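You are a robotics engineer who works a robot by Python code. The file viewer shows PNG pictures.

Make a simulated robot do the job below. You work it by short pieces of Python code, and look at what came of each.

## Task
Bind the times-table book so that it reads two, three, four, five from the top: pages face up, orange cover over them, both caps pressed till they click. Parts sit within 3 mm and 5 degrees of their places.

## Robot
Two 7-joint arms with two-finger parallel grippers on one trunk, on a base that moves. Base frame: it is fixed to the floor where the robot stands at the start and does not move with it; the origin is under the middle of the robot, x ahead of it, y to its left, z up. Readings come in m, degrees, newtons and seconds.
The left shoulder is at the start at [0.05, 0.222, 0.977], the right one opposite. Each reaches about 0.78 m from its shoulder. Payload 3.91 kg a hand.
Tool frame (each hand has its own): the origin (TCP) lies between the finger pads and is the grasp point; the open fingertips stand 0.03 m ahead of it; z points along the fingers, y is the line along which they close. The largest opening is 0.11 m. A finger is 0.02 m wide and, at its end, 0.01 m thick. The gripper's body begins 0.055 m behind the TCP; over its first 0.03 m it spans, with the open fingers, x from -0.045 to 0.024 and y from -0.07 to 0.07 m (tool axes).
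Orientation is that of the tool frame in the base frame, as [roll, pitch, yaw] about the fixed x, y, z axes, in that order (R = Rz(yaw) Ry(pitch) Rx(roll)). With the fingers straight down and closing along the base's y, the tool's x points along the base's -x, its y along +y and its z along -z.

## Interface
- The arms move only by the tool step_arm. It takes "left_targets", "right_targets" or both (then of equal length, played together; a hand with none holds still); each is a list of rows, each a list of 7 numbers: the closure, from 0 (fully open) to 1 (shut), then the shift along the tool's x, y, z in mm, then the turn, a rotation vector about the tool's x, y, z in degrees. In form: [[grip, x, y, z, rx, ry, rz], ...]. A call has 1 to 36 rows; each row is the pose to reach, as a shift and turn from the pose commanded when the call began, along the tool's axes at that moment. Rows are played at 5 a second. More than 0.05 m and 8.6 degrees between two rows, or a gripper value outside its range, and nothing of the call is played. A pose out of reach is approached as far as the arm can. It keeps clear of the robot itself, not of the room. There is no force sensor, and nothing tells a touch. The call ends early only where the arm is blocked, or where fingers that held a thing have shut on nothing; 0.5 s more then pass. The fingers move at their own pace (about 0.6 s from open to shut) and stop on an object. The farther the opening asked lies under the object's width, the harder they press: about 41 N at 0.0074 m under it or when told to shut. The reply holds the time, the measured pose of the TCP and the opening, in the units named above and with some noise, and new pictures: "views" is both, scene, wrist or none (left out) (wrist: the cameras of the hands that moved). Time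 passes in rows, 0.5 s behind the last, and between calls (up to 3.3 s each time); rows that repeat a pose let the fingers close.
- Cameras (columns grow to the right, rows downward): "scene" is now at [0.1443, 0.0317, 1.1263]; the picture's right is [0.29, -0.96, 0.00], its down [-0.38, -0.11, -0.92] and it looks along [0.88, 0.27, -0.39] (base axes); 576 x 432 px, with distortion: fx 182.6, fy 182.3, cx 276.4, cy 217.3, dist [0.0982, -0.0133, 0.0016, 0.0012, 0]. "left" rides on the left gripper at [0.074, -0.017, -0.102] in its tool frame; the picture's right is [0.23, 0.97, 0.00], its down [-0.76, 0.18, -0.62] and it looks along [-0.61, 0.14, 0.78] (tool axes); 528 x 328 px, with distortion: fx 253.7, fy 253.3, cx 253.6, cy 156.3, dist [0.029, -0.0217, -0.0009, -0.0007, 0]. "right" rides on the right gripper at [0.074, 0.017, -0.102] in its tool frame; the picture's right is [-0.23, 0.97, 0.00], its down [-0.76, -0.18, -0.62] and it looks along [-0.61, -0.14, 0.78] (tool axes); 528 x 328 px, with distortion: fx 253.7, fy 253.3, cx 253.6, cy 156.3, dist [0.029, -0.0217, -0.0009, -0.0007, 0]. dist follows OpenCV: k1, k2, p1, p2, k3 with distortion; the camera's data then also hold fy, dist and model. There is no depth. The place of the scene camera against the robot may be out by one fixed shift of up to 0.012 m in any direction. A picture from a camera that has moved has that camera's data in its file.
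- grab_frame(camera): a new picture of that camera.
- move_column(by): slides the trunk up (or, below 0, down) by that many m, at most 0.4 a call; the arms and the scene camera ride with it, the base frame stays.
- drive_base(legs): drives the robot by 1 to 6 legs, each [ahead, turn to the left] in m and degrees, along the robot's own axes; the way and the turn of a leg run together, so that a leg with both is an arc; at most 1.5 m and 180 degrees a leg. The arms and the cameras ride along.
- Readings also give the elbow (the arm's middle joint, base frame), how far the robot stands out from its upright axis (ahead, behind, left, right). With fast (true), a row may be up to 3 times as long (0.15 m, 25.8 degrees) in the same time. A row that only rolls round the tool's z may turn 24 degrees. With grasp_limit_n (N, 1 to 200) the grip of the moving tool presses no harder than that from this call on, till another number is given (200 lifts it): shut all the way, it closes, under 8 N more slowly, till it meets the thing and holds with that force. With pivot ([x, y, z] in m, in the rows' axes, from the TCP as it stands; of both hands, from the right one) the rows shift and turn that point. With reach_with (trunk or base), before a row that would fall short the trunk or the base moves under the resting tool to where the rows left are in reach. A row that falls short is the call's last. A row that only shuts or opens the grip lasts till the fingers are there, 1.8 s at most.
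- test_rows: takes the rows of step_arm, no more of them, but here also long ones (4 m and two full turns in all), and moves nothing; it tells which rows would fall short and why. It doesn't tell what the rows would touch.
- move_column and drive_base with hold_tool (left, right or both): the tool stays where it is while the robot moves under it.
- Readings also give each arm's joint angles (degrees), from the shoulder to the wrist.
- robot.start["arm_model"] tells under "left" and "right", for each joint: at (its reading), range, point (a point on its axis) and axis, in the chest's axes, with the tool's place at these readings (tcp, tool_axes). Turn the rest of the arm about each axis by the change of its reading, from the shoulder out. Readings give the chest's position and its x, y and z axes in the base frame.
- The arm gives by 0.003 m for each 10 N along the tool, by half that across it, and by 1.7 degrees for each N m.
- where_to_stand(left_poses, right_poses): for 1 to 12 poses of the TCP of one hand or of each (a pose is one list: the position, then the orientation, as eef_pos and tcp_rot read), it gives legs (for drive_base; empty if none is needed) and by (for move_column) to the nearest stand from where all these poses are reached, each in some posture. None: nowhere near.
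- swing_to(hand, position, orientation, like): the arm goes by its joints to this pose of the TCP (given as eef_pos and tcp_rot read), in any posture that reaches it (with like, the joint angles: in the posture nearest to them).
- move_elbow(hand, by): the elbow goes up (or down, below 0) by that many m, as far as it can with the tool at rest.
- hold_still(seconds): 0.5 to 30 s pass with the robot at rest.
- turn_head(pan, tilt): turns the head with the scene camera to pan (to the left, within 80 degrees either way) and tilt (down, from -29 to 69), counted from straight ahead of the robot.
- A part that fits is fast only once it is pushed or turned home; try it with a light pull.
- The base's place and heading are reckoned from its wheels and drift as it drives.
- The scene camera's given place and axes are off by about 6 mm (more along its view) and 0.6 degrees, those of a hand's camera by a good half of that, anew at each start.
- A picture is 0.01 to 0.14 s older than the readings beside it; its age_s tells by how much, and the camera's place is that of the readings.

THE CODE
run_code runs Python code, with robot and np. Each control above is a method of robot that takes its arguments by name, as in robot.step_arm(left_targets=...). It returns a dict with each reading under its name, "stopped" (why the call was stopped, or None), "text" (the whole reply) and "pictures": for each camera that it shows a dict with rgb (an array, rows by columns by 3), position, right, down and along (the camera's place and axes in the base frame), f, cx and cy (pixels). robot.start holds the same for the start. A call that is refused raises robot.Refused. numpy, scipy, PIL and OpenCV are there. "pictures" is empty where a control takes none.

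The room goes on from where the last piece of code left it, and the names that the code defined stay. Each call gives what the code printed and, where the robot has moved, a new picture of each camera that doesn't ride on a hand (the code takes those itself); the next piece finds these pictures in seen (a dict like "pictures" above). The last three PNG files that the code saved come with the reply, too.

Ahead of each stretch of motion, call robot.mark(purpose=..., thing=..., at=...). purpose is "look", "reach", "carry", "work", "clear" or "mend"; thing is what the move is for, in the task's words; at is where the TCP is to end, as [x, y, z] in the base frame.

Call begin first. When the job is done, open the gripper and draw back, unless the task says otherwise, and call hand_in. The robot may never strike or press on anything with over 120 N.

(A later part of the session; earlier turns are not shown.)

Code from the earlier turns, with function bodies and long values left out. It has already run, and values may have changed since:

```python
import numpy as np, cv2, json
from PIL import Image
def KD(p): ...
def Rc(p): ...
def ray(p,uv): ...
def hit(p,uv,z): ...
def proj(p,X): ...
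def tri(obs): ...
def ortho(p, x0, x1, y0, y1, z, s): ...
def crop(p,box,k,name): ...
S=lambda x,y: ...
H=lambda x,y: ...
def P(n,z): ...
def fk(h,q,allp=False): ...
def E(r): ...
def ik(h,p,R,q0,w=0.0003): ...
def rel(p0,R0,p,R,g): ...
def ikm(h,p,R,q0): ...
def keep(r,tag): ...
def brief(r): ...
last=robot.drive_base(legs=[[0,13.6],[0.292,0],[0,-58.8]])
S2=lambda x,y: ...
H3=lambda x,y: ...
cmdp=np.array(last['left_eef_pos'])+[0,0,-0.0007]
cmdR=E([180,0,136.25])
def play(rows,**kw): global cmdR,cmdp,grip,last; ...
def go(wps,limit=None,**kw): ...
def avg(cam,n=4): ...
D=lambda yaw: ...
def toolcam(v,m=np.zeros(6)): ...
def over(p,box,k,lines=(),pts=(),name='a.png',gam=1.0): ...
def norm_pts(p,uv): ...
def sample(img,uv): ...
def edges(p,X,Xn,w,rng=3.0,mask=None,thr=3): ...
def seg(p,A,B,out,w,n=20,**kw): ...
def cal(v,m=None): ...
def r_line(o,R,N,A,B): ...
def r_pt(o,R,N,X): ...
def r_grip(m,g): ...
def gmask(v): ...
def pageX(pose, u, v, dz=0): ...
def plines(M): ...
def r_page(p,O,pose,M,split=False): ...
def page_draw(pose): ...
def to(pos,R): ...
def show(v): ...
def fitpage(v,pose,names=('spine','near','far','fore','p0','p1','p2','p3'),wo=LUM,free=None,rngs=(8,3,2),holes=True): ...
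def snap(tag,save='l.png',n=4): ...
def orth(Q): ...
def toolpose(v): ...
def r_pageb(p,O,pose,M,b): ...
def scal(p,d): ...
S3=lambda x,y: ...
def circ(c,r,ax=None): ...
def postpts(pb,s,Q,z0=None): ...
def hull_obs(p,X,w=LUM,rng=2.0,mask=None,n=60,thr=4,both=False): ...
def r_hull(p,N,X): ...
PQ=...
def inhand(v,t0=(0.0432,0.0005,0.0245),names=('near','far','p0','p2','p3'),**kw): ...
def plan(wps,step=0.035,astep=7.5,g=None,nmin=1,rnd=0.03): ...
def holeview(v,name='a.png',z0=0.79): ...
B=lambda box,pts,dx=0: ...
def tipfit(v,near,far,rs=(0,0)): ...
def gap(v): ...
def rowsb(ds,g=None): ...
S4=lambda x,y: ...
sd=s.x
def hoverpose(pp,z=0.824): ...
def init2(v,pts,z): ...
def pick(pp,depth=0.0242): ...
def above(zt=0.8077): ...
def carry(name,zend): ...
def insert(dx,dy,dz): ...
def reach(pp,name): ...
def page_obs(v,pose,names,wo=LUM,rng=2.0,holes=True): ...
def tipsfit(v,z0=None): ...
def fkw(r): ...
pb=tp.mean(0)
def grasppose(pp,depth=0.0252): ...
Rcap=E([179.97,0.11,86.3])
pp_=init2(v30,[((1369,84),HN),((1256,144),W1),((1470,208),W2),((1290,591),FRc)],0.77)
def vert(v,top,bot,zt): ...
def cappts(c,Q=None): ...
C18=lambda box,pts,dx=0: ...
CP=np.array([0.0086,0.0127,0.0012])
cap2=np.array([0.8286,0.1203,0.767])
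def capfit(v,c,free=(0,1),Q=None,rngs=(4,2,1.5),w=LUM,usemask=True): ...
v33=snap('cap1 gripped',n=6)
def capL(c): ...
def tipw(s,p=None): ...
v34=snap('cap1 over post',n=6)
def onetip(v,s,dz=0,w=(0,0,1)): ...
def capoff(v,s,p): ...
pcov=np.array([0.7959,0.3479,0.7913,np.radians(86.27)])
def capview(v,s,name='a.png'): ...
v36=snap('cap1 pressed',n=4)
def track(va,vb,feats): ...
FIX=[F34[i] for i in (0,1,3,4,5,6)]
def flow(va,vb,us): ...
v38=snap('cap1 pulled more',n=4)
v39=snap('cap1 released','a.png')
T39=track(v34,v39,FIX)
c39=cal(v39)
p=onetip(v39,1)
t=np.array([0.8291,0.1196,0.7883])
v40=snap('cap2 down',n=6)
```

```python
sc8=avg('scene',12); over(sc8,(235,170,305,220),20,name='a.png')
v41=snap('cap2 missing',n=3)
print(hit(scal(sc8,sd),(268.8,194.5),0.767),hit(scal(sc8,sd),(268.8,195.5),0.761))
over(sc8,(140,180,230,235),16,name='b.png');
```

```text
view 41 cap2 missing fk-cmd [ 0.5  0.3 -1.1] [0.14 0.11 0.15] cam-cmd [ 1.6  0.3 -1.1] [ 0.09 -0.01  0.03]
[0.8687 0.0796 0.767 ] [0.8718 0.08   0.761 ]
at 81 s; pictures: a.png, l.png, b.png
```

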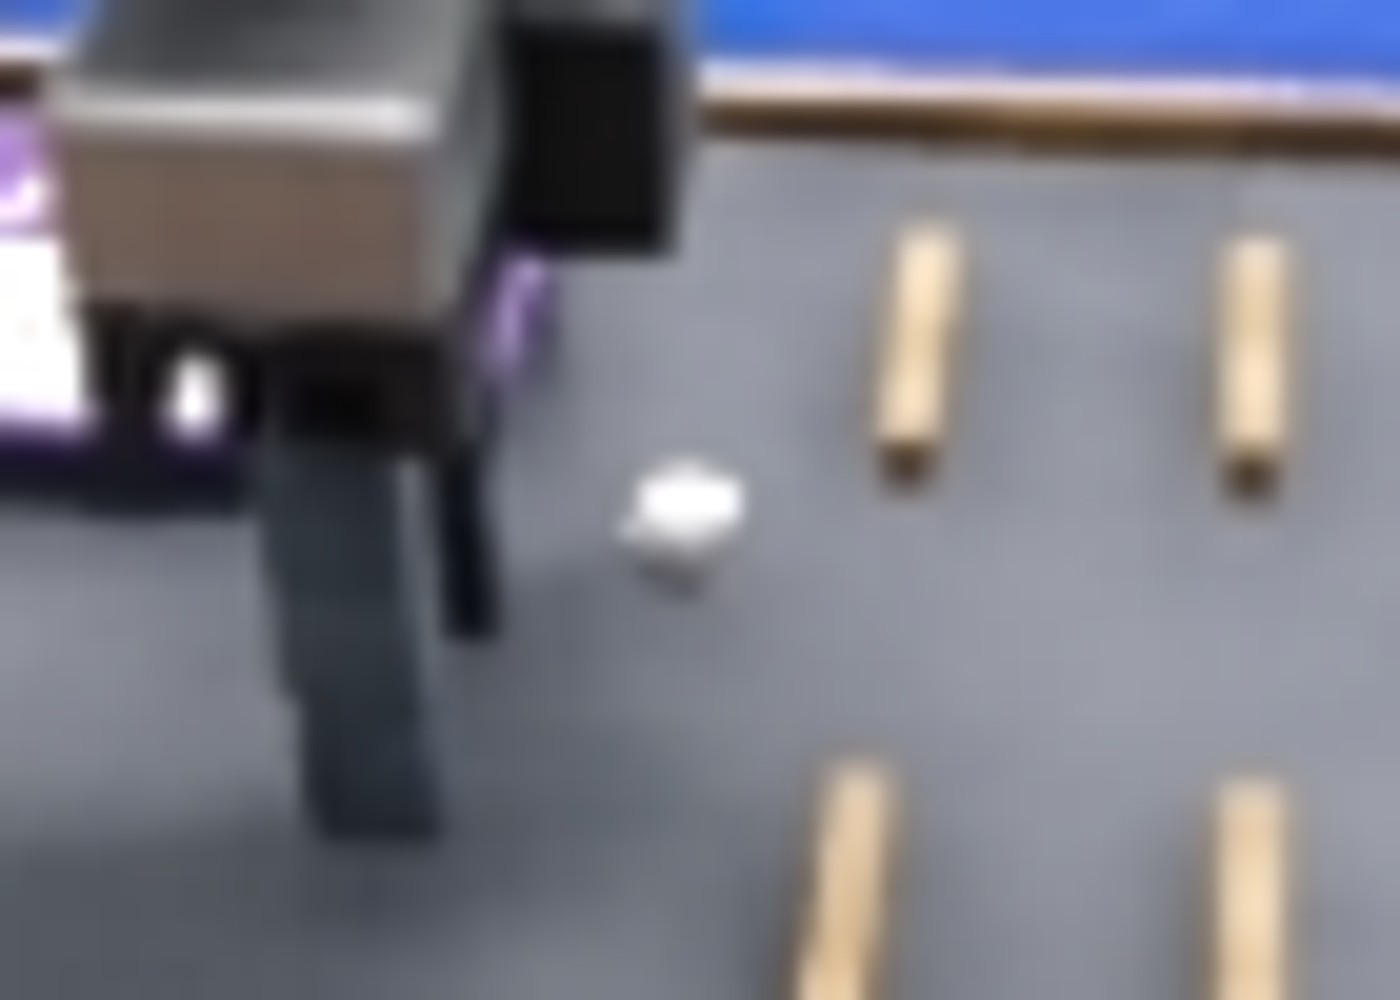

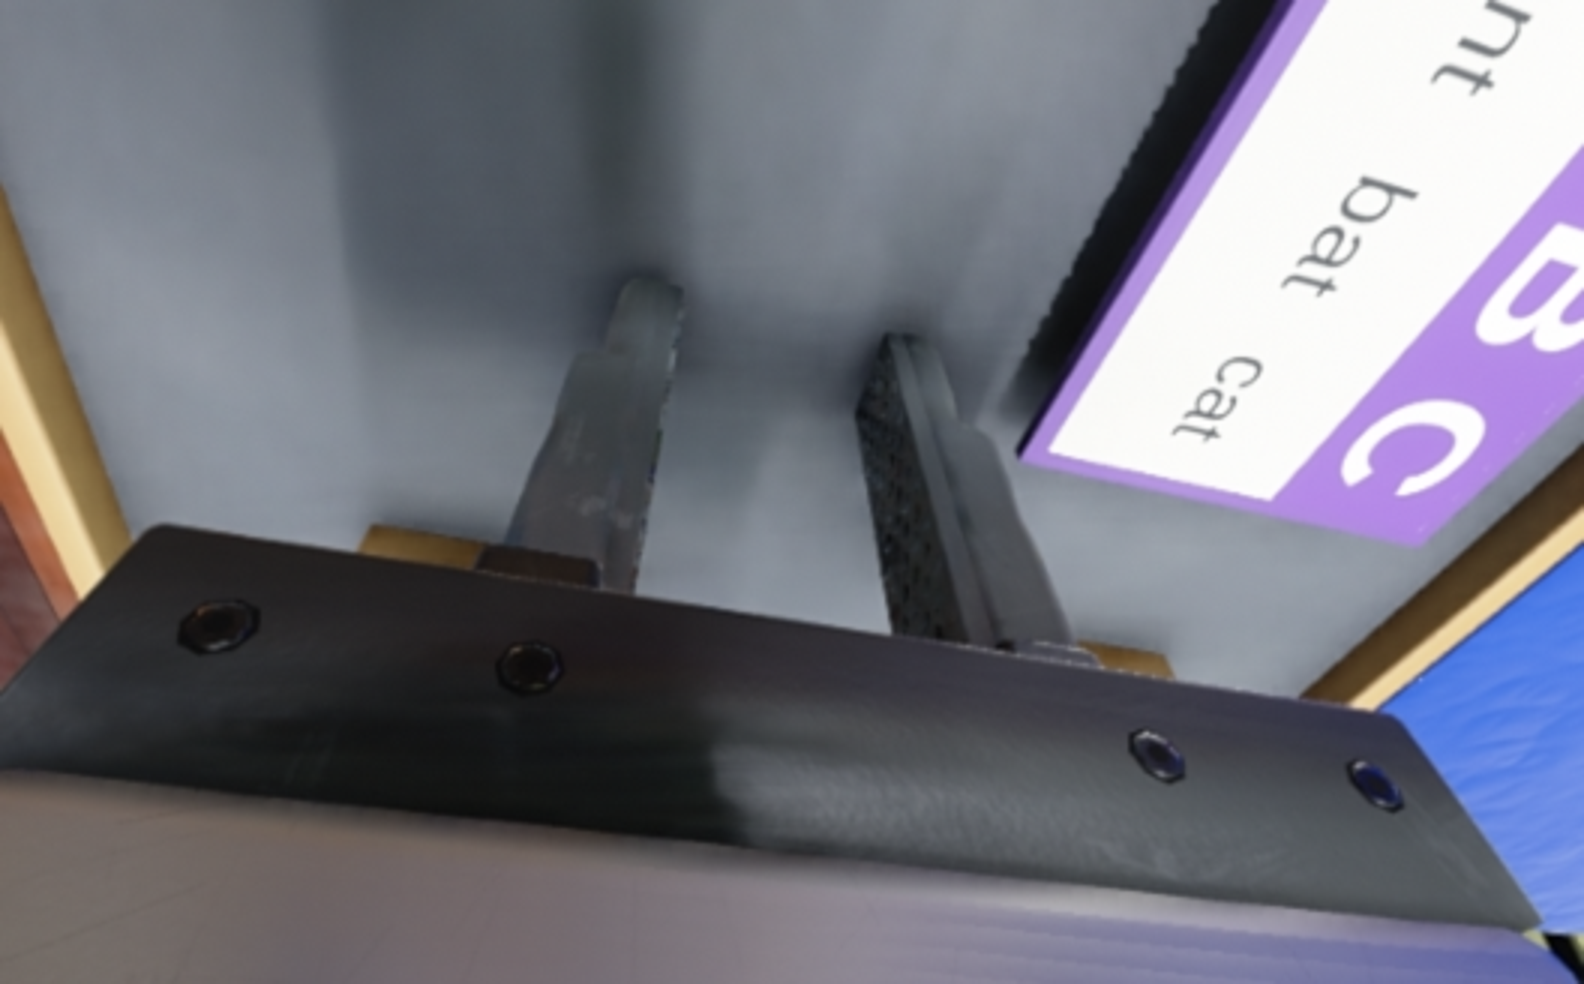

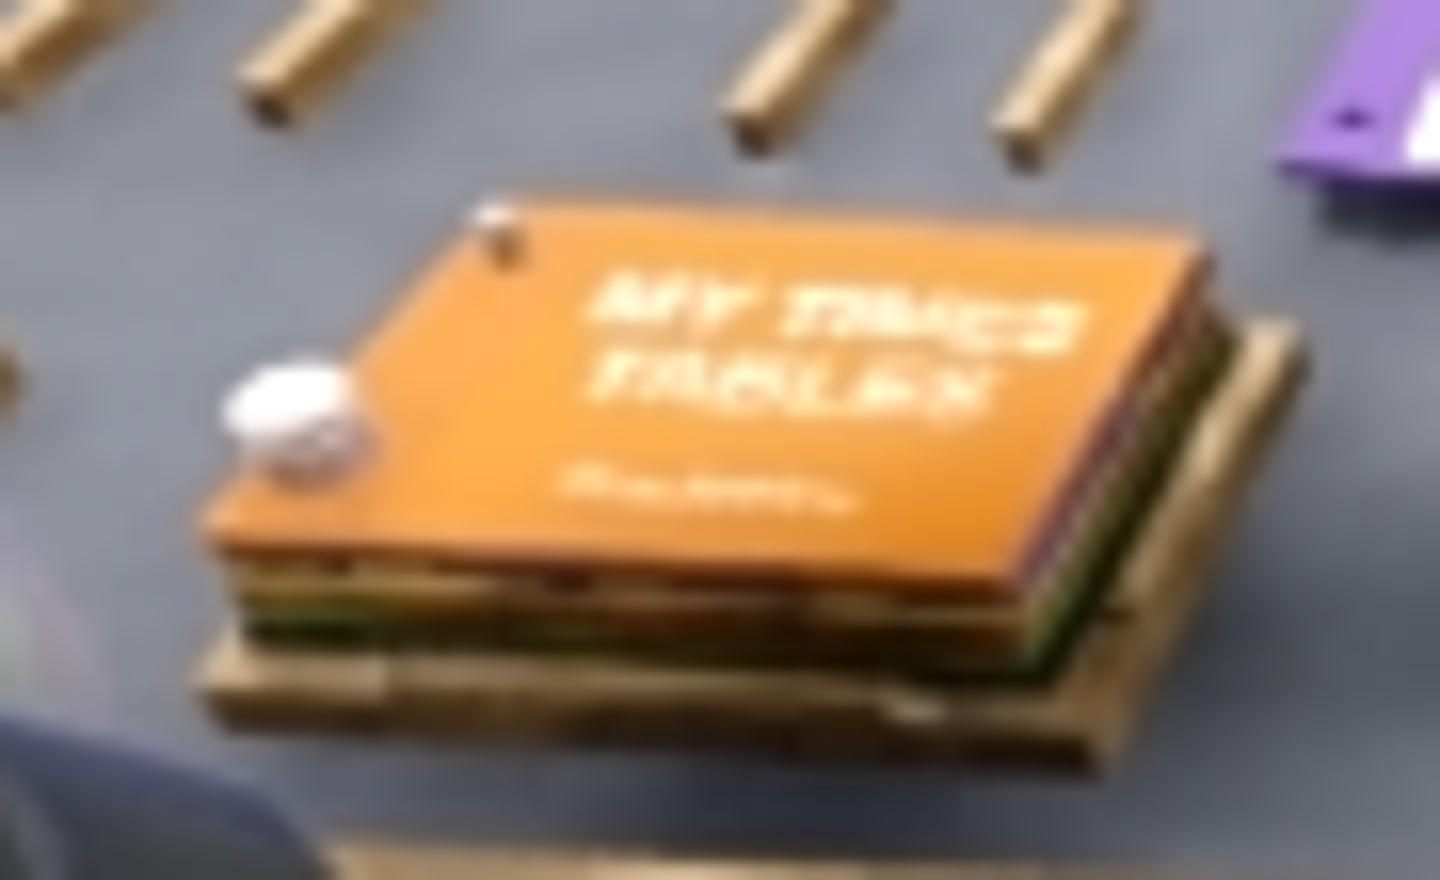

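```python
robot.mark(purpose="mend",thing="second cap",at=[0.869,0.079,0.7885])
go([(cmdp+[0,0,0.03],cmdR),([0.869,0.079,0.818],Rcap)],rnd=0.012,step=0.018)
v42=snap('cap2 hover',n=6)
over(v42,(230,75,290,135),15,name='a.png');
```

```text
t 82.6 stop None pos [0.8696, 0.0791, 0.8157] rot [180.0, -0.1, 86.5] w 0.0371 
 q [-49.9, 107.6, 46.7, 99.2, 100.4, -83.7, -28.0] elbow [0.7338, 0.3297, 1.0351] chest [0.2878, 0.0652, 0.9779]
 cmd [0.869 0.079 0.818] [179.97   0.11  86.3 ] meas-cmd mm [ 0.6  0.1 -2.3]
view 42 cap2 hover fk-cmd [ 1.4  0.1 -1.7] [ 0.03 -0.05  0.16] cam-cmd [ 0.7  0.  -1. ] [0.14 0.06 0.18]
at 83 s; pictures: scene, l.png, a.png
```

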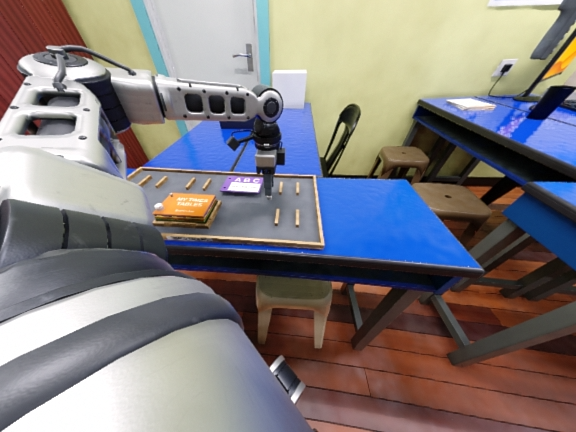

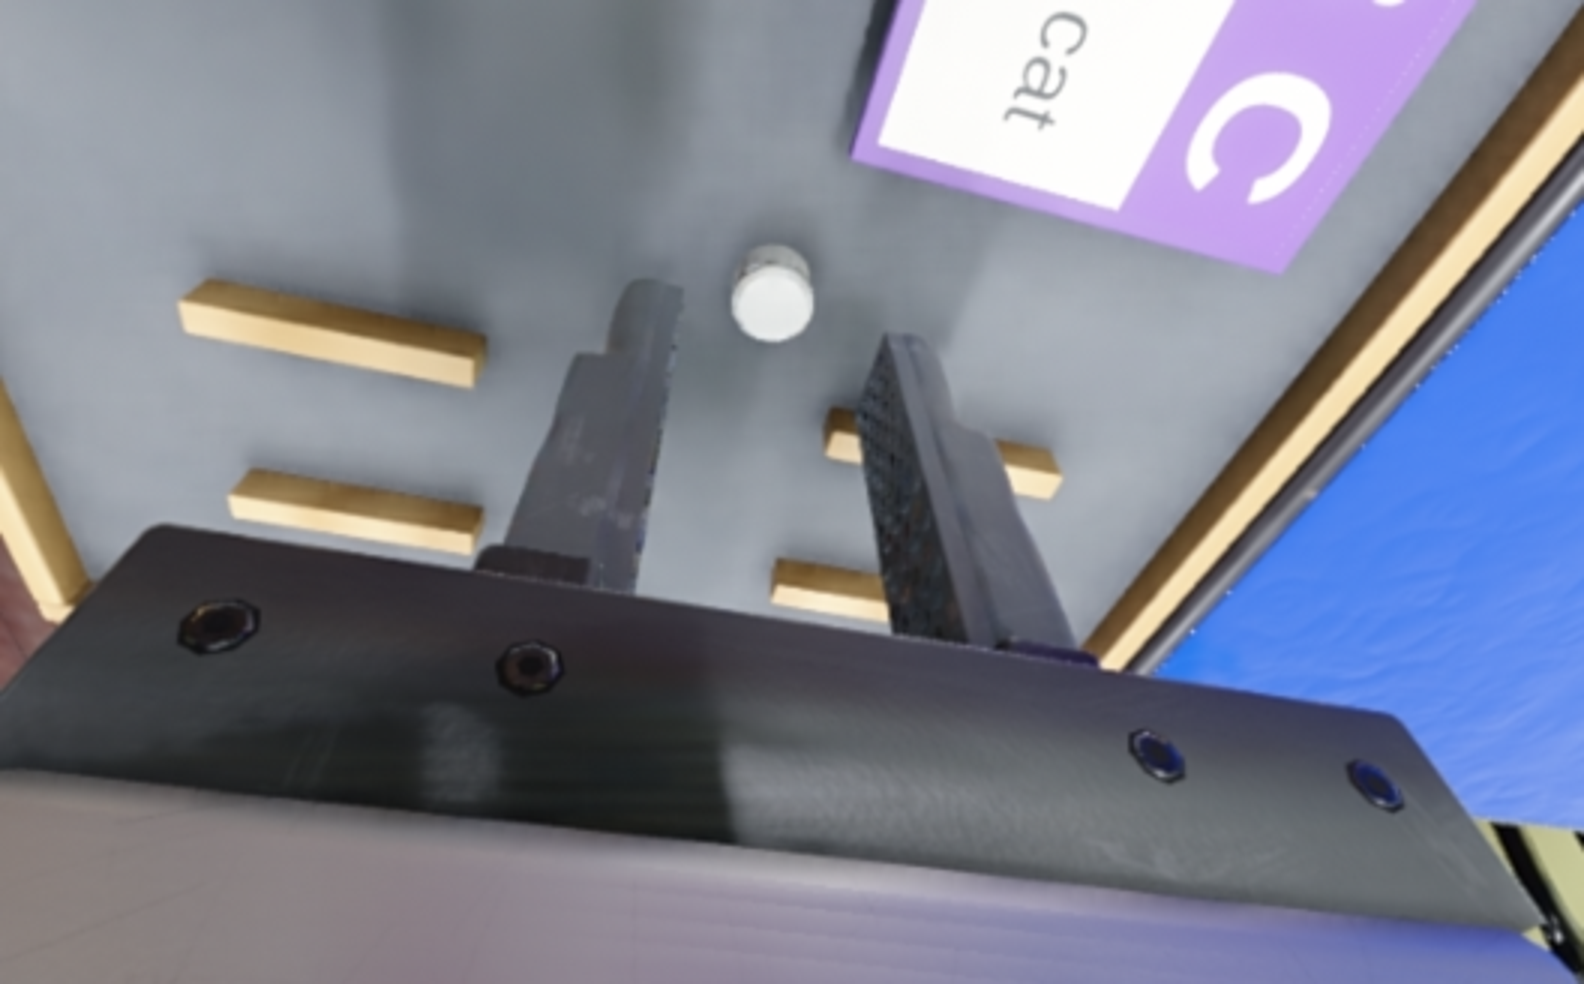

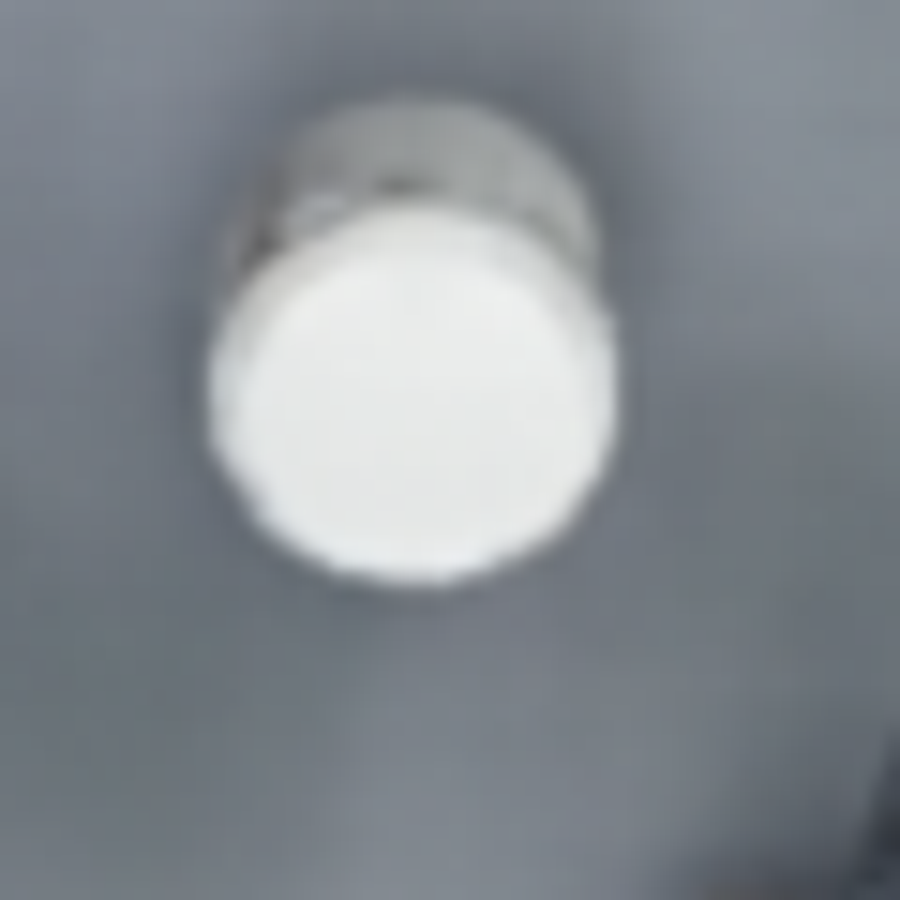

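```python
q42,_=fitpage(v42,pp_,names=('p1','p2','p3','far','fore'),rngs=(2,2,2,1.5),wo=(0,-1,1),holes=False)
cap2,_=capfit(v42,hit(cal(v42),H3(772,303),0.767)); capfit(v42,cap2,(0,1,2))
t=np.r_[cap2[:2]-[0.0008,0.0005],0.7885]
robot.mark(purpose="reach",thing="second cap",at=t.tolist())
go([(t,Rcap)],step=0.014)
v43=snap('cap2 down b',n=6)
q43,_=fitpage(v43,q42,names=('p1','p2','p3','far','fore'),rngs=(2,2,2,1.5),wo=(0,-1,1),holes=False)
capfit(v43,np.r_[cap2[:2],q43[2]-0.0032]); capfit(v43,cap2,(0,1,2))
```

```text
{'fore': (22, 0.72, 0.5), 'far': (9, 0.04, 0.18), 'p1': (24, -0.39, 0.26), 'p2': (5, -0.02, 0.09), 'p3': (8, -0.04, 0.16)}
  pose [0.9347 0.222  0.7697] [84.5] in tool mm [146.68  55.28  46.48]
  cap [0.8705 0.0791 0.767 ] in tool [ 0.02  0.04 49.31] n 60 res -0.07 0.18
  cap [0.8706 0.0787 0.7663] in tool [-0.32  0.14 50.01] n 60 res -0.01 0.18
t 84.1 stop None pos [0.8706, 0.0783, 0.7879] rot [180.0, -0.1, 86.4] w 0.0371 
 q [-50.2, 109.0, 40.9, 99.3, 100.4, -77.6, -28.0] elbow [0.7339, 0.3273, 1.0345] chest [0.286, 0.065, 0.9787]
 cmd [0.8697 0.0786 0.7885] [179.97   0.11  86.3 ] meas-cmd mm [ 0.9 -0.3 -0.6]
view 43 cap2 down b fk-cmd [ 0.8  0.  -1.4] [0.15 0.06 0.16] cam-cmd [ 0.6  0.3 -0.9] [0.14 0.04 0.01]
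   {'fore': (20, 0.7, 0.52), 'far': (7, 0.08, 0.14), 'p1': (24, -0.34, 0.29), 'p2': (6, 0.0, 0.12), 'p3': (9, -0.08, 0.18)}
  pose [0.9342 0.2223 0.7696] [84.55] in tool mm [147.39  54.77  17.53]
  cap [0.8701 0.0789 0.7664] in tool [ 0.29 -0.4  20.67] n 60 res -0.01 0.21
  cap [0.8701 0.0788 0.7663] in tool [ 0.18 -0.37 20.86] n 60 res 0.01 0.21
at 84 s; pictures: scene, l.png
```

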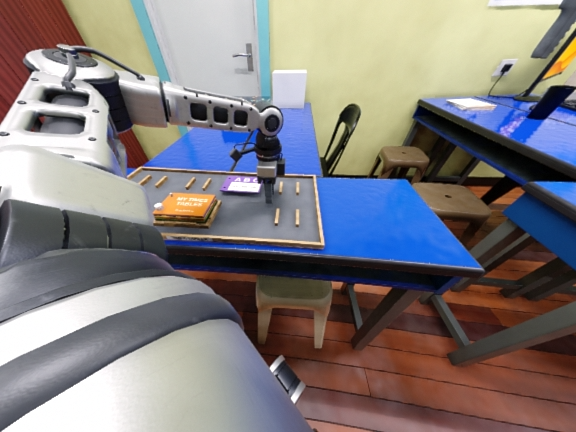

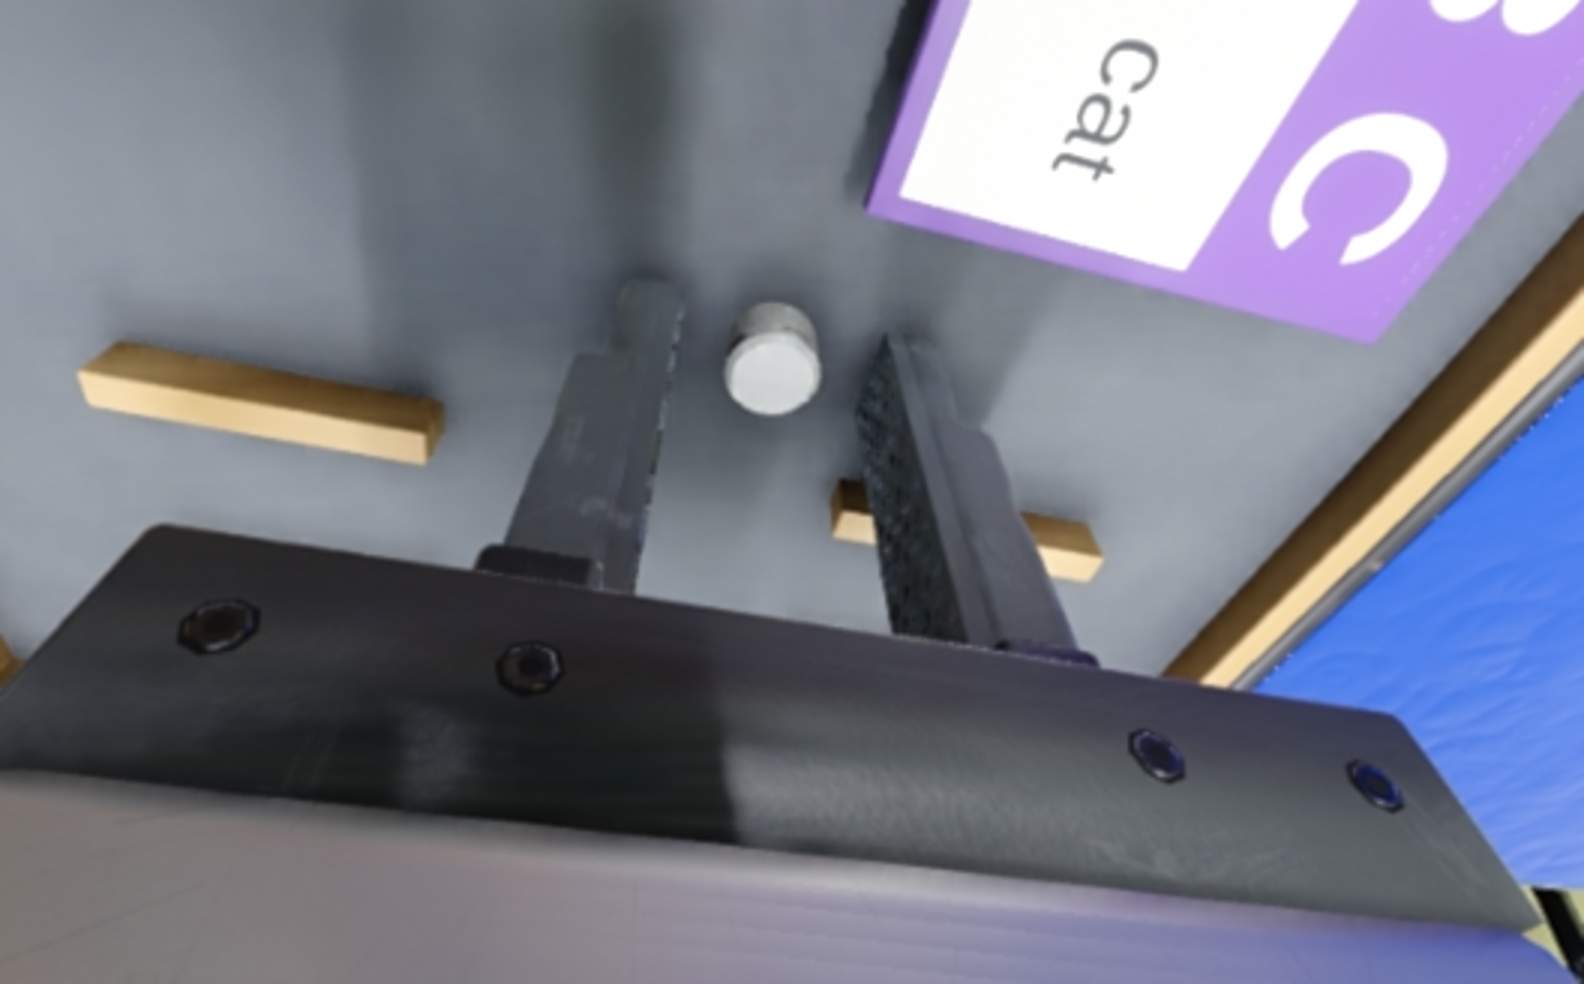

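```python
play([[0.72,0,-0.5,0.4,0,0,0],[0.78,0,-0.5,0.4,0,0,0],[1,0,-0.5,0.4,0,0,0]],grasp_limit_n=40)
v44=snap('cap2 gripped','b.png',n=6)
F43=[((78,373),0.7656),((426,464),0.7656),((899,197),0.7696),((1186,271),0.7696),((1373,345),0.7696),((1088,583),0.7656),((1283,248),0.7696)]
T44=track(v43,v44,F43); v44['d']=np.r_[T44-cal(v44)['Tt'],0,0,0]
_,tc2=capfit(v44,[0.8701,0.0789,0.7664],rngs=(2,1.5)); flow(v33,v44,dict(captop=(776,412),capside=(820,375)))
assert 0.0145<last['left_gripper_width']<0.018
tcap=np.array([tc2[0]-0.0001,0.00025,tc2[2]])
pb[:2]+=[0.0008,0.0001]; pcov[:2]+=[0.0008,0.0001]
t=tipw(1)+[0,0,0.0055]-Rcap@(tcap+[0,0,CP[1]])-[0.0001,0.001,0]; print(t)
robot.mark(purpose="carry",thing="second cap",at=[float(t[0]),float(t[1]),0.8245])
rows=plan([(np.r_[cmdp[:2]+[0,0.005],0.845],cmdR),([0.85,0.2,t[2]+0.022],Rcap),(t+[0,0,0.02],Rcap),(t+[0,0,0.012],Rcap)],rnd=[0.025,0.05,0.02],step=0.027)
rows=rows[:-1]+[rows[-1][:3]+[rows[-1][3]+d]+rows[-1][4:] for d in (3,7,10.5,12)]
tt=robot.test_rows(left_targets=rows)['text']; assert 'every row is in reach' in tt,tt
play(rows)
v45=snap('cap2 over post',n=6)
```

```text
t 85.3 stop None pos [0.8681, 0.0793, 0.7868] rot [180.0, -0.1, 86.4] w 0.0159 
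 q [-50.1, 108.9, 40.9, 99.6, 100.3, -77.5, -27.8] elbow [0.7339, 0.3273, 1.0345] chest [0.286, 0.065, 0.9786]
 cmd [0.8692 0.0786 0.7881] [179.97   0.11  86.3 ] meas-cmd mm [-1.1  0.7 -1.3]
view 44 cap2 gripped fk-cmd [ 0.3 -0.6 -0.9] [ 0.01 -0.02  0.12] cam-cmd [-0.1  0.7 -1.1] [0.07 0.03 0.17]
   cap2 gripped TCP by vision [0.8694 0.0783 0.7863] vs cap2 down b [-1.08 -0.3  -0.81] res px 0.11
  cap [0.8698 0.0787 0.7664] in tool [ 0.5   0.35 19.9 ] n 46 res -0.1 0.38
    captop [ 1.01 -0.26]
    capside [0.34 0.11]
[0.8246 0.3447 0.839 ]
t 89.4 stop None pos [0.8242, 0.344, 0.8372] rot [180.0, -0.1, 86.4] w 0.0159 
 q [-59.6, 61.5, 84.1, 106.1, 81.6, -114.0, -63.2] elbow [0.5893, 0.463, 0.913] chest [0.286, 0.065, 0.9789]
 cmd [0.8246 0.3447 0.839 ] [179.97   0.11  86.3 ] meas-cmd mm [-0.4 -0.7 -1.8]
view 45 cap2 over post fk-cmd [ 0.8 -0.1 -1.9] [0.09 0.03 0.21] cam-cmd [ 1.2  0.8 -0.4] [0.15 0.09 0.12]
at 89 s; pictures: scene, b.png, l.png
```

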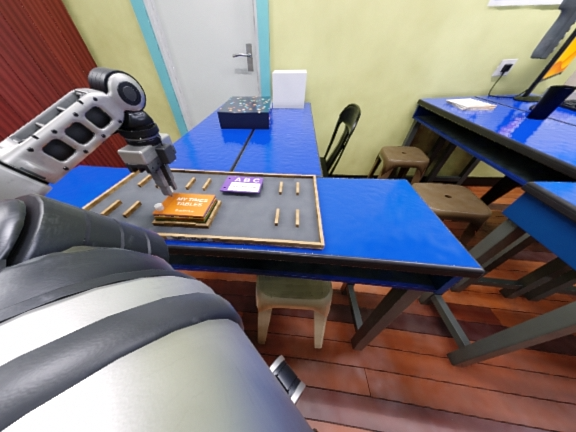

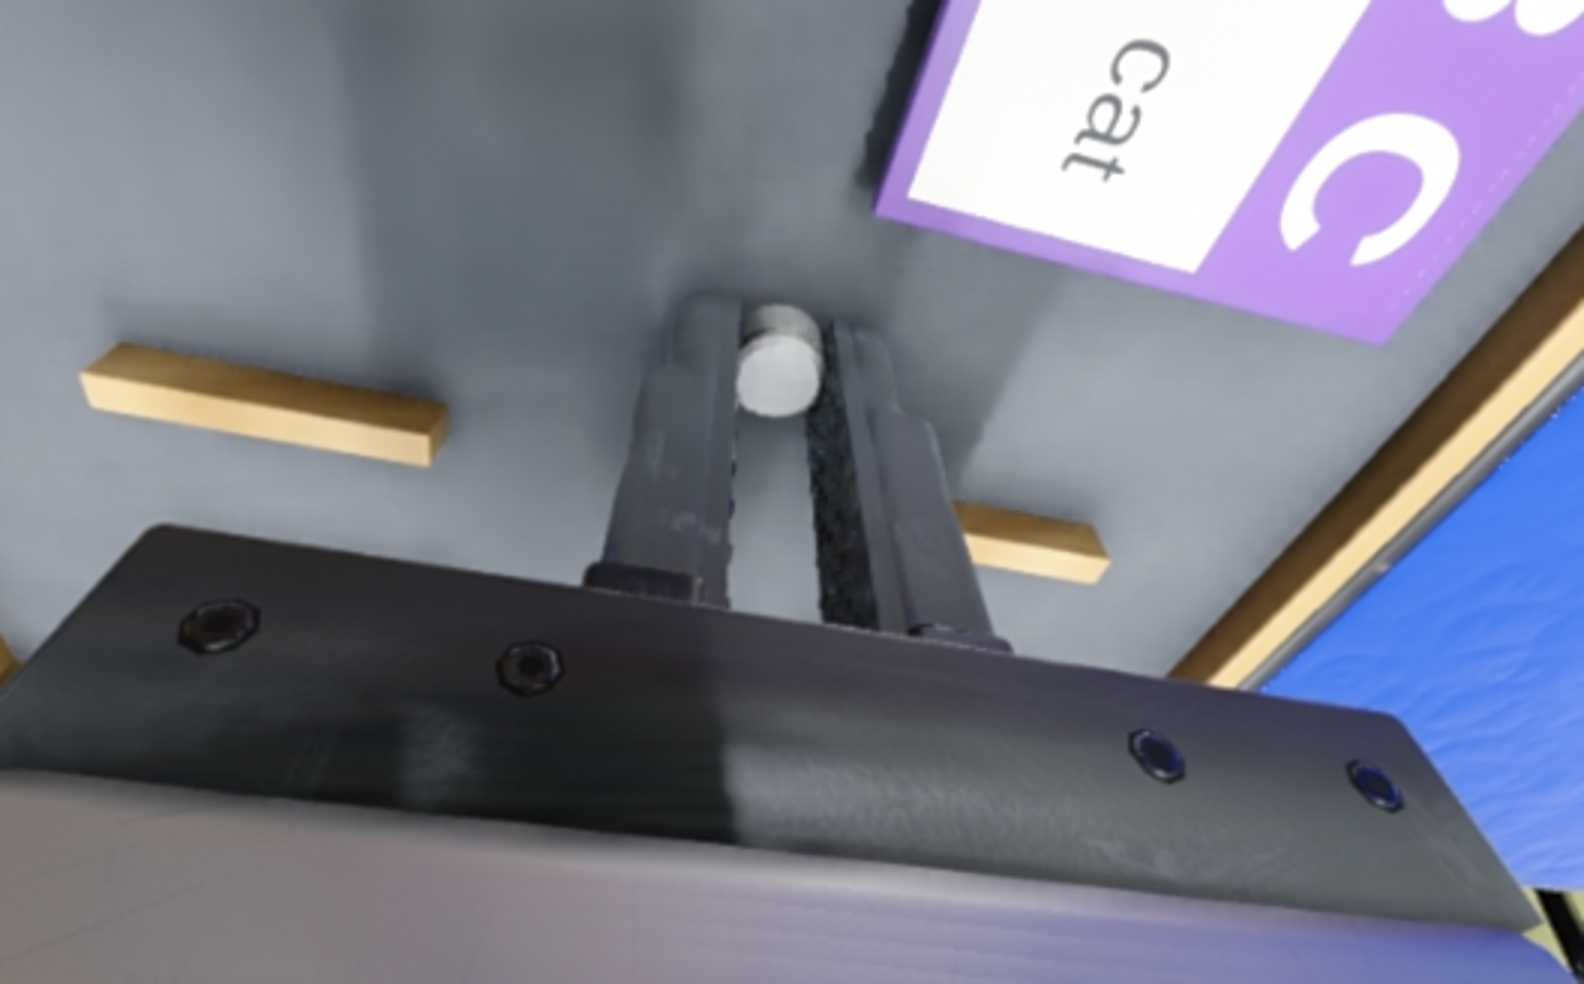

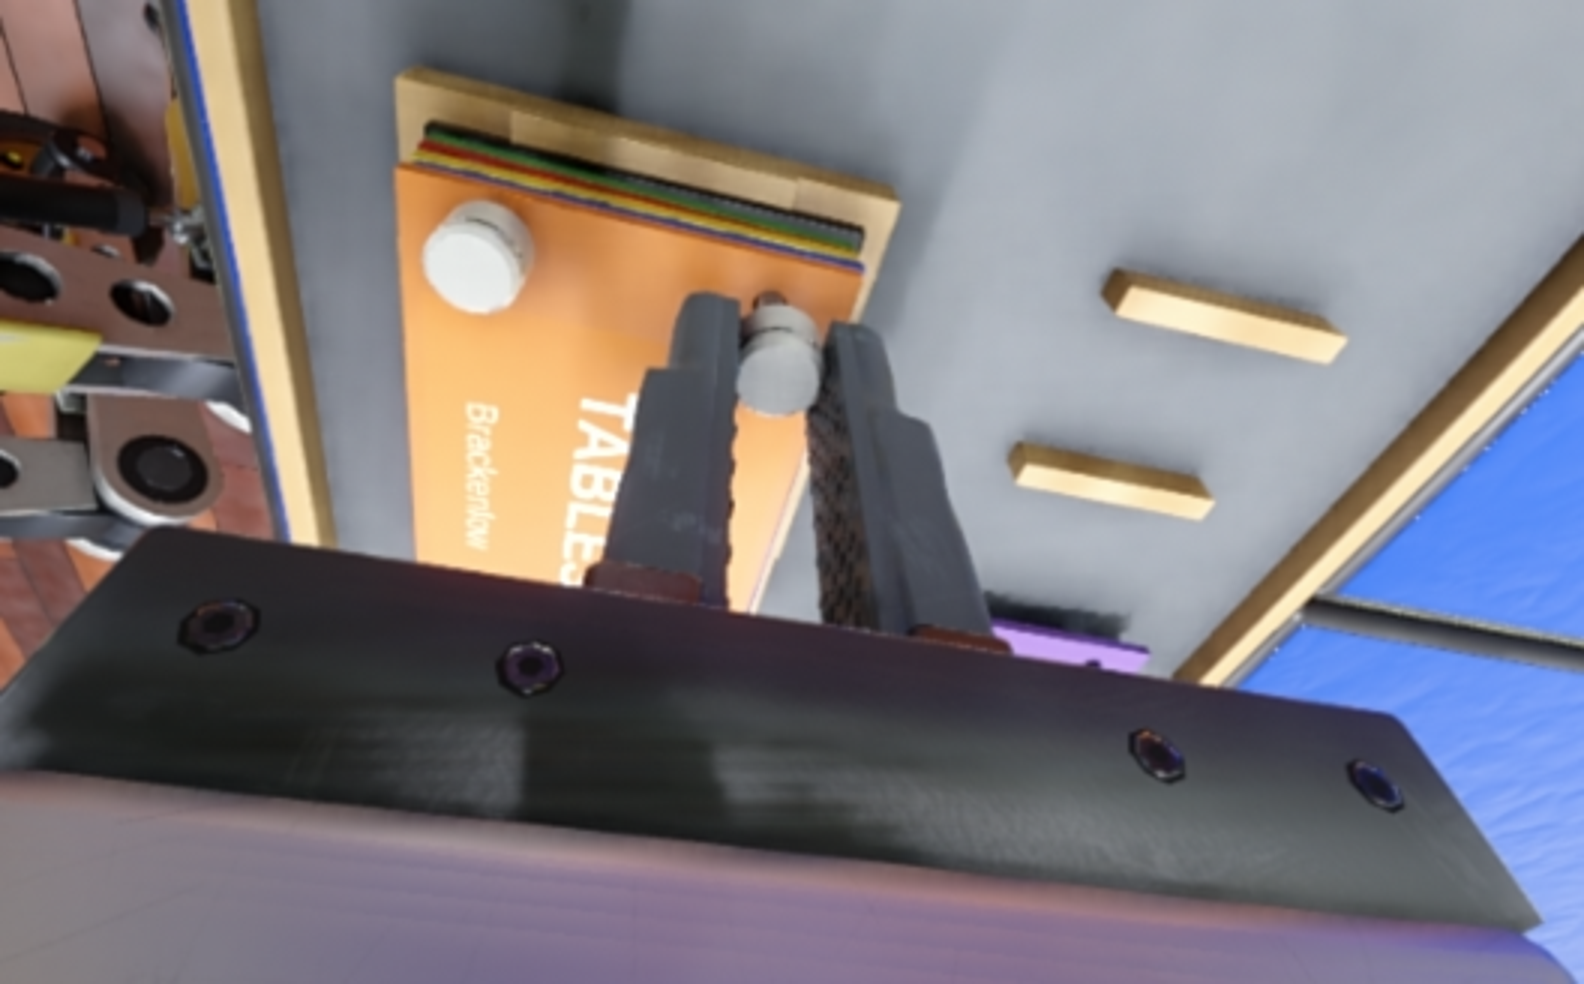

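```python
T45=track(v34,v45,FIX)
c45=cal(v45)
q,O=fitpage(v45,pcov,names=('near','far'),wo=(1,0,-0.5),rngs=(2.0,2,1.5),holes=False,free=[0,2,3])
for dz in (-0.001,0,0.001):
    cc,_=capfit(v45,tipw(-1)+[0,0,0.0032+dz],w=(0,0,1),rngs=(3,2,1.5))
    p=pb+np.r_[cc[:2]-tipw(-1)[:2],dz,0]; print(dz,'tip-cap',capoff(v45,1,p))
v45b=dict(v45,d=np.r_[T45-c45['Tt'],0,0,0]); p=onetip(v39,1,0.0005); print('by tracking',capoff(v45b,1,p))
c=cal(v45b); Ls=page_draw(pcov+np.r_[(p-pb)[:3],0]); Ls=Ls[:4]+Ls[8:]+[np.vstack([x,x[:1]]) for x in postpts(p,1,PQ,0.7918).reshape(3,-1,3)]+capL(c['Tt']+c['Rt']@tcap)+capL(tipw(-1,p)+[0,0,0.0032])
Image.fromarray(np.vstack([over(c,(125,45,300,145),8,name=None),over(c,(125,45,300,145),8,Ls,name=None)])).save('a.png')
Image.fromarray(np.hstack([over(c,(238,88,282,144),16,name=None),over(c,(238,88,282,144),16,Ls,name=None)])).save('b.png')
```

```text
cap2 over post TCP by vision [0.8249 0.3449 0.8393] vs cap1 over post [57.32 -4.54  1.53] res px 0.41
   {'near': (15, 0.0, 0.08)}
  pose [ 0.0841  0.348  -1.0834] [85.85] in tool mm [ -40.81 -739.84 1920.64]
  cap [0.7685 0.3494 0.8031] in tool [  1.39 -57.05  34.01] n 58 res 0.19 0.34
-0.001 tip-cap [-1.2062  0.6949 -4.5972]
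  cap [0.7688 0.35   0.8041] in tool [  1.95 -56.74  33.01] n 58 res 0.08 0.33
0 tip-cap [-0.8633  1.2339 -3.5972]
  cap [0.7692 0.3505 0.8051] in tool [  2.51 -56.43  32.01] n 59 res -0.02 0.36
0.001 tip-cap [-0.5122  1.7776 -2.5972]
by tracking [-0.2184  0.8998 -5.3171]
at 89 s; pictures: a.png, b.png
```

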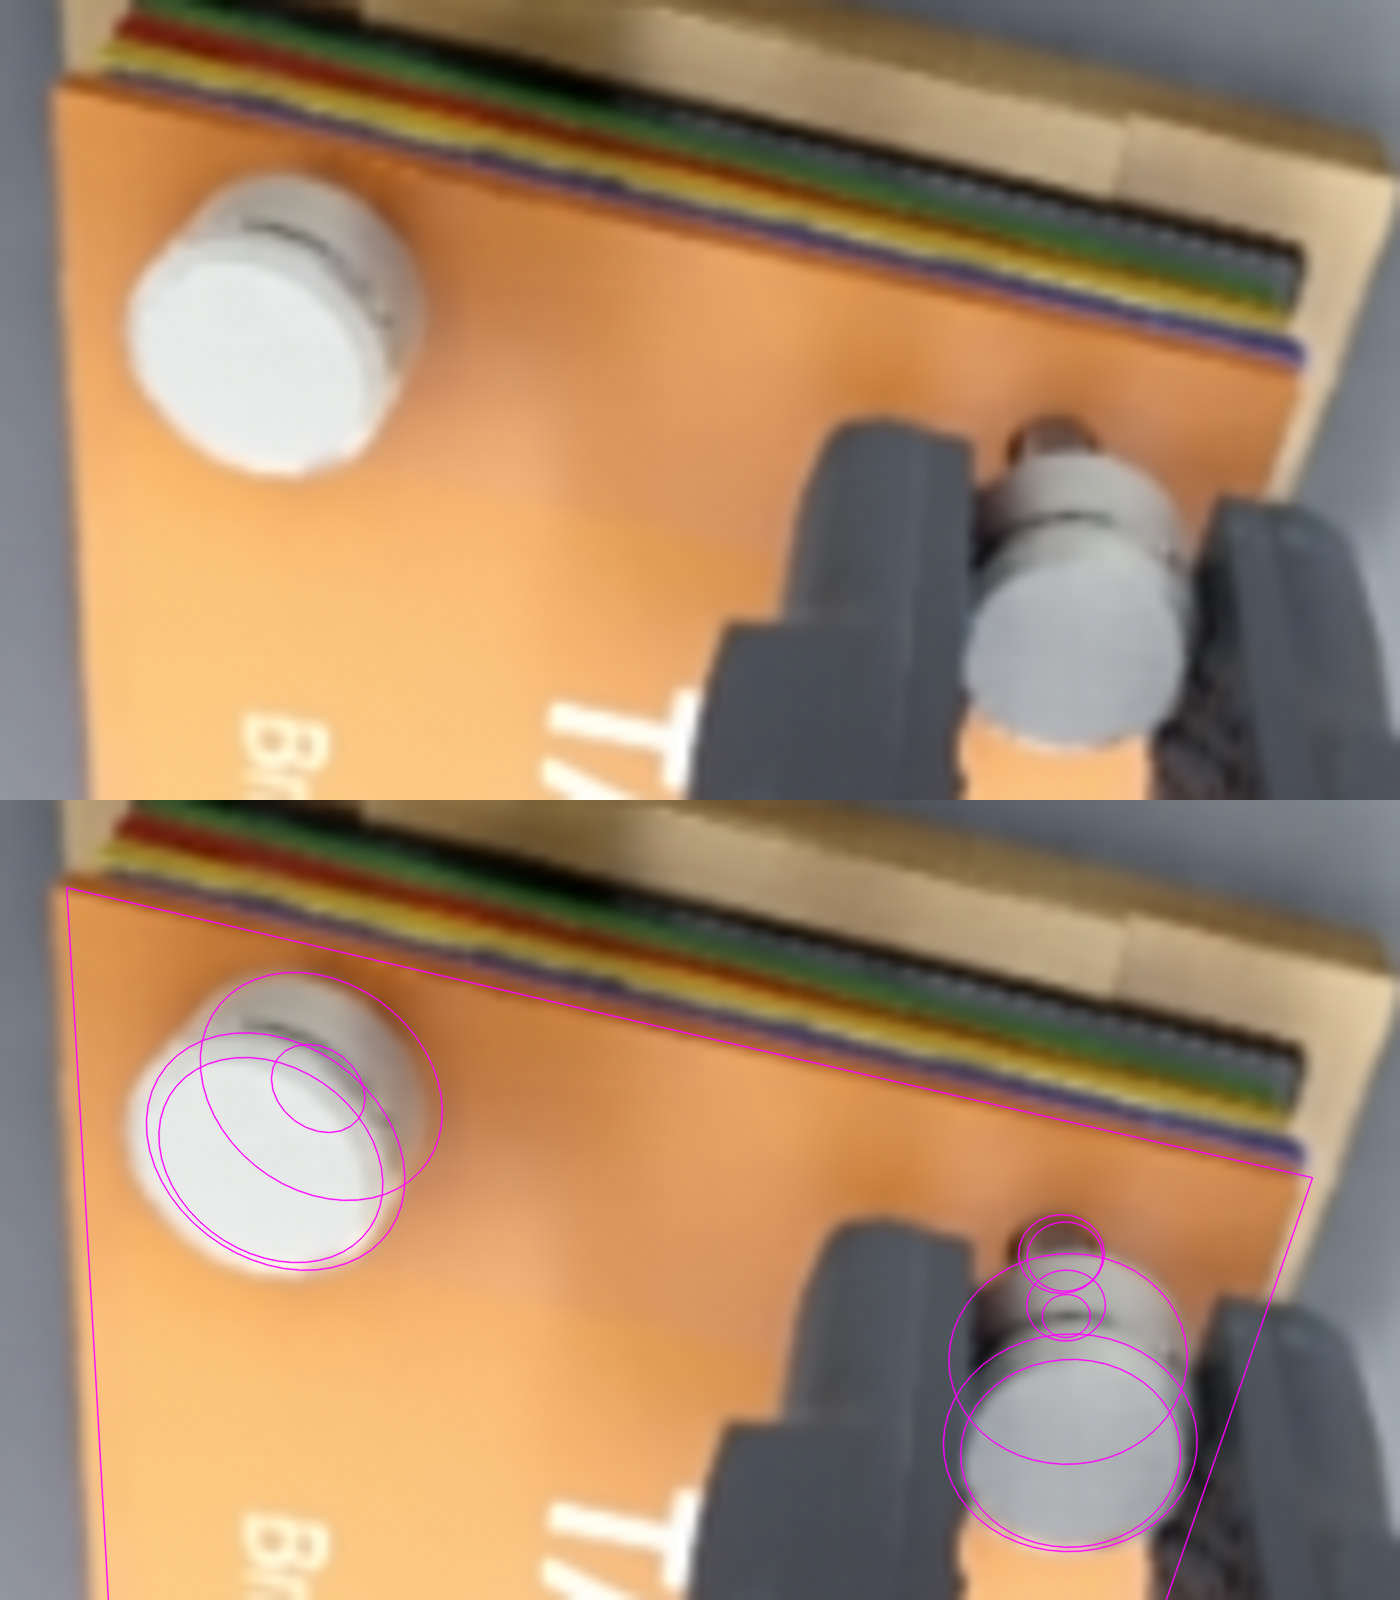

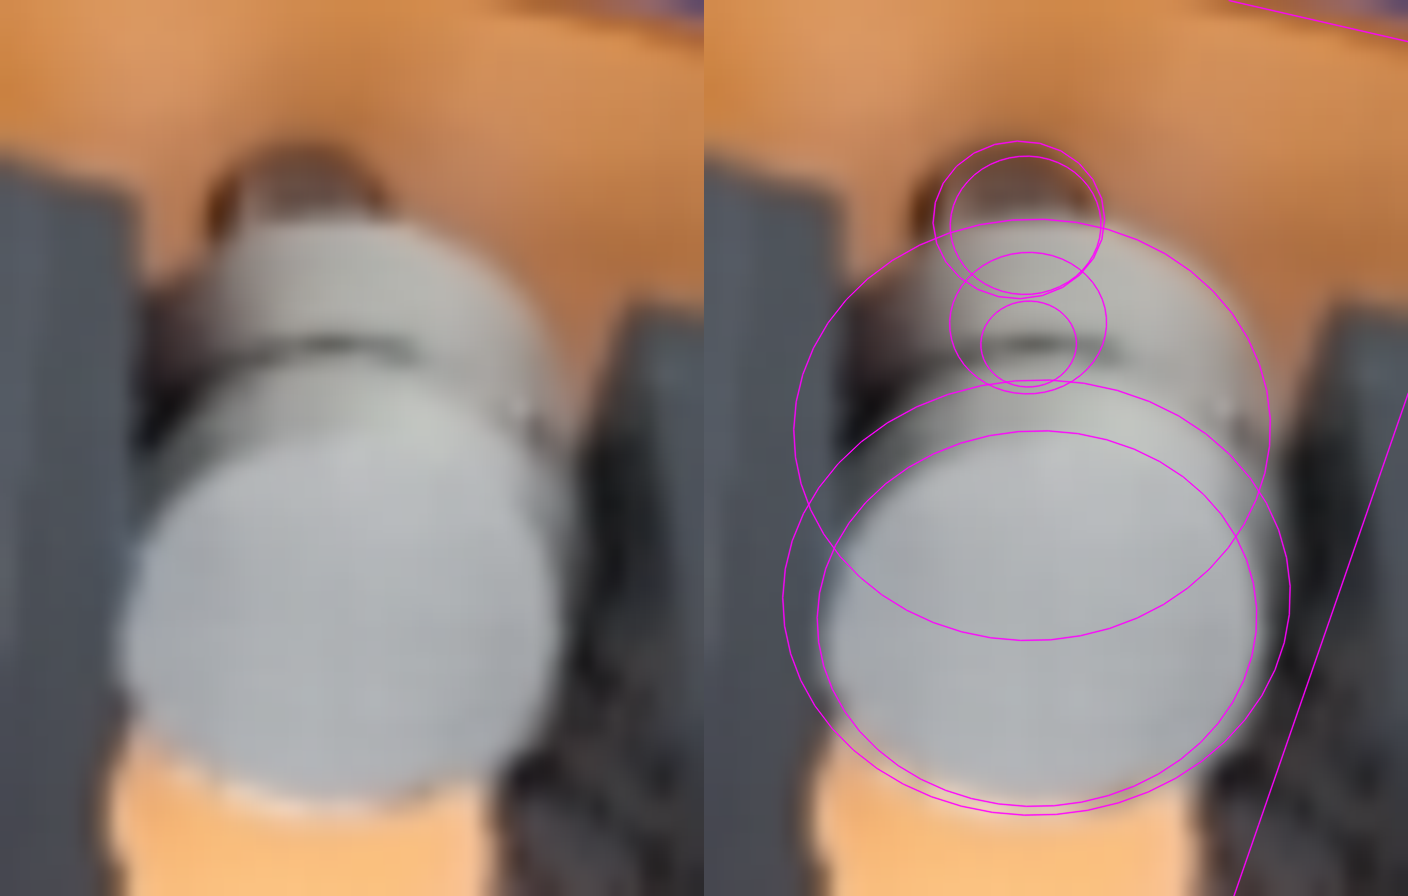

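```python
play(rowsb([(-0.75,0.65,-1),(-0.75,0.65,-2.4),(-0.75,0.65,-3.8),(-0.75,0.65,-5.2),(-0.75,0.65,-6.8),(-0.75,0.65,-8.6),(-0.75,0.65,-10.5)]))
v46=snap('cap2 half on',n=4)
F45=[((396,80),0.7675),((902,204),0.7675),((1113,315),0.766),((1328,365),0.766),((1014,486),0.766),((1202,521),0.766)]
v45['d']=np.array([0,0,0.0007,0,0,0]); track(v45,v46,F45); flow(v45,v46,dict(captop=(776,412),capfront=(780,328)))
```

```text
t 91.0 stop None pos [0.8233, 0.3449, 0.8295] rot [179.9, -0.1, 86.4] w 0.0159 
 q [-59.6, 60.5, 82.9, 106.6, 81.0, -112.7, -63.6] elbow [0.5839, 0.4625, 0.9106] chest [0.286, 0.065, 0.9789]
 cmd [0.8238 0.3453 0.8285] [179.97   0.11  86.3 ] meas-cmd mm [-0.5 -0.4  1. ]
view 46 cap2 half on fk-cmd [0.3 0.4 0.2] [ 0.04 -0.08  0.16] cam-cmd [-0.3 -0.5  0.3] [0.15 0.03 0.11]
   cap2 half on TCP by vision [0.8241 0.3455 0.8289] vs cap2 over post [-1.26  0.97 -8.88] res px 0.14
    captop [ 0.57 -0.2 ]
    capfront [-0.35 -0.01]
at 91 s; pictures: scene, l.png
```

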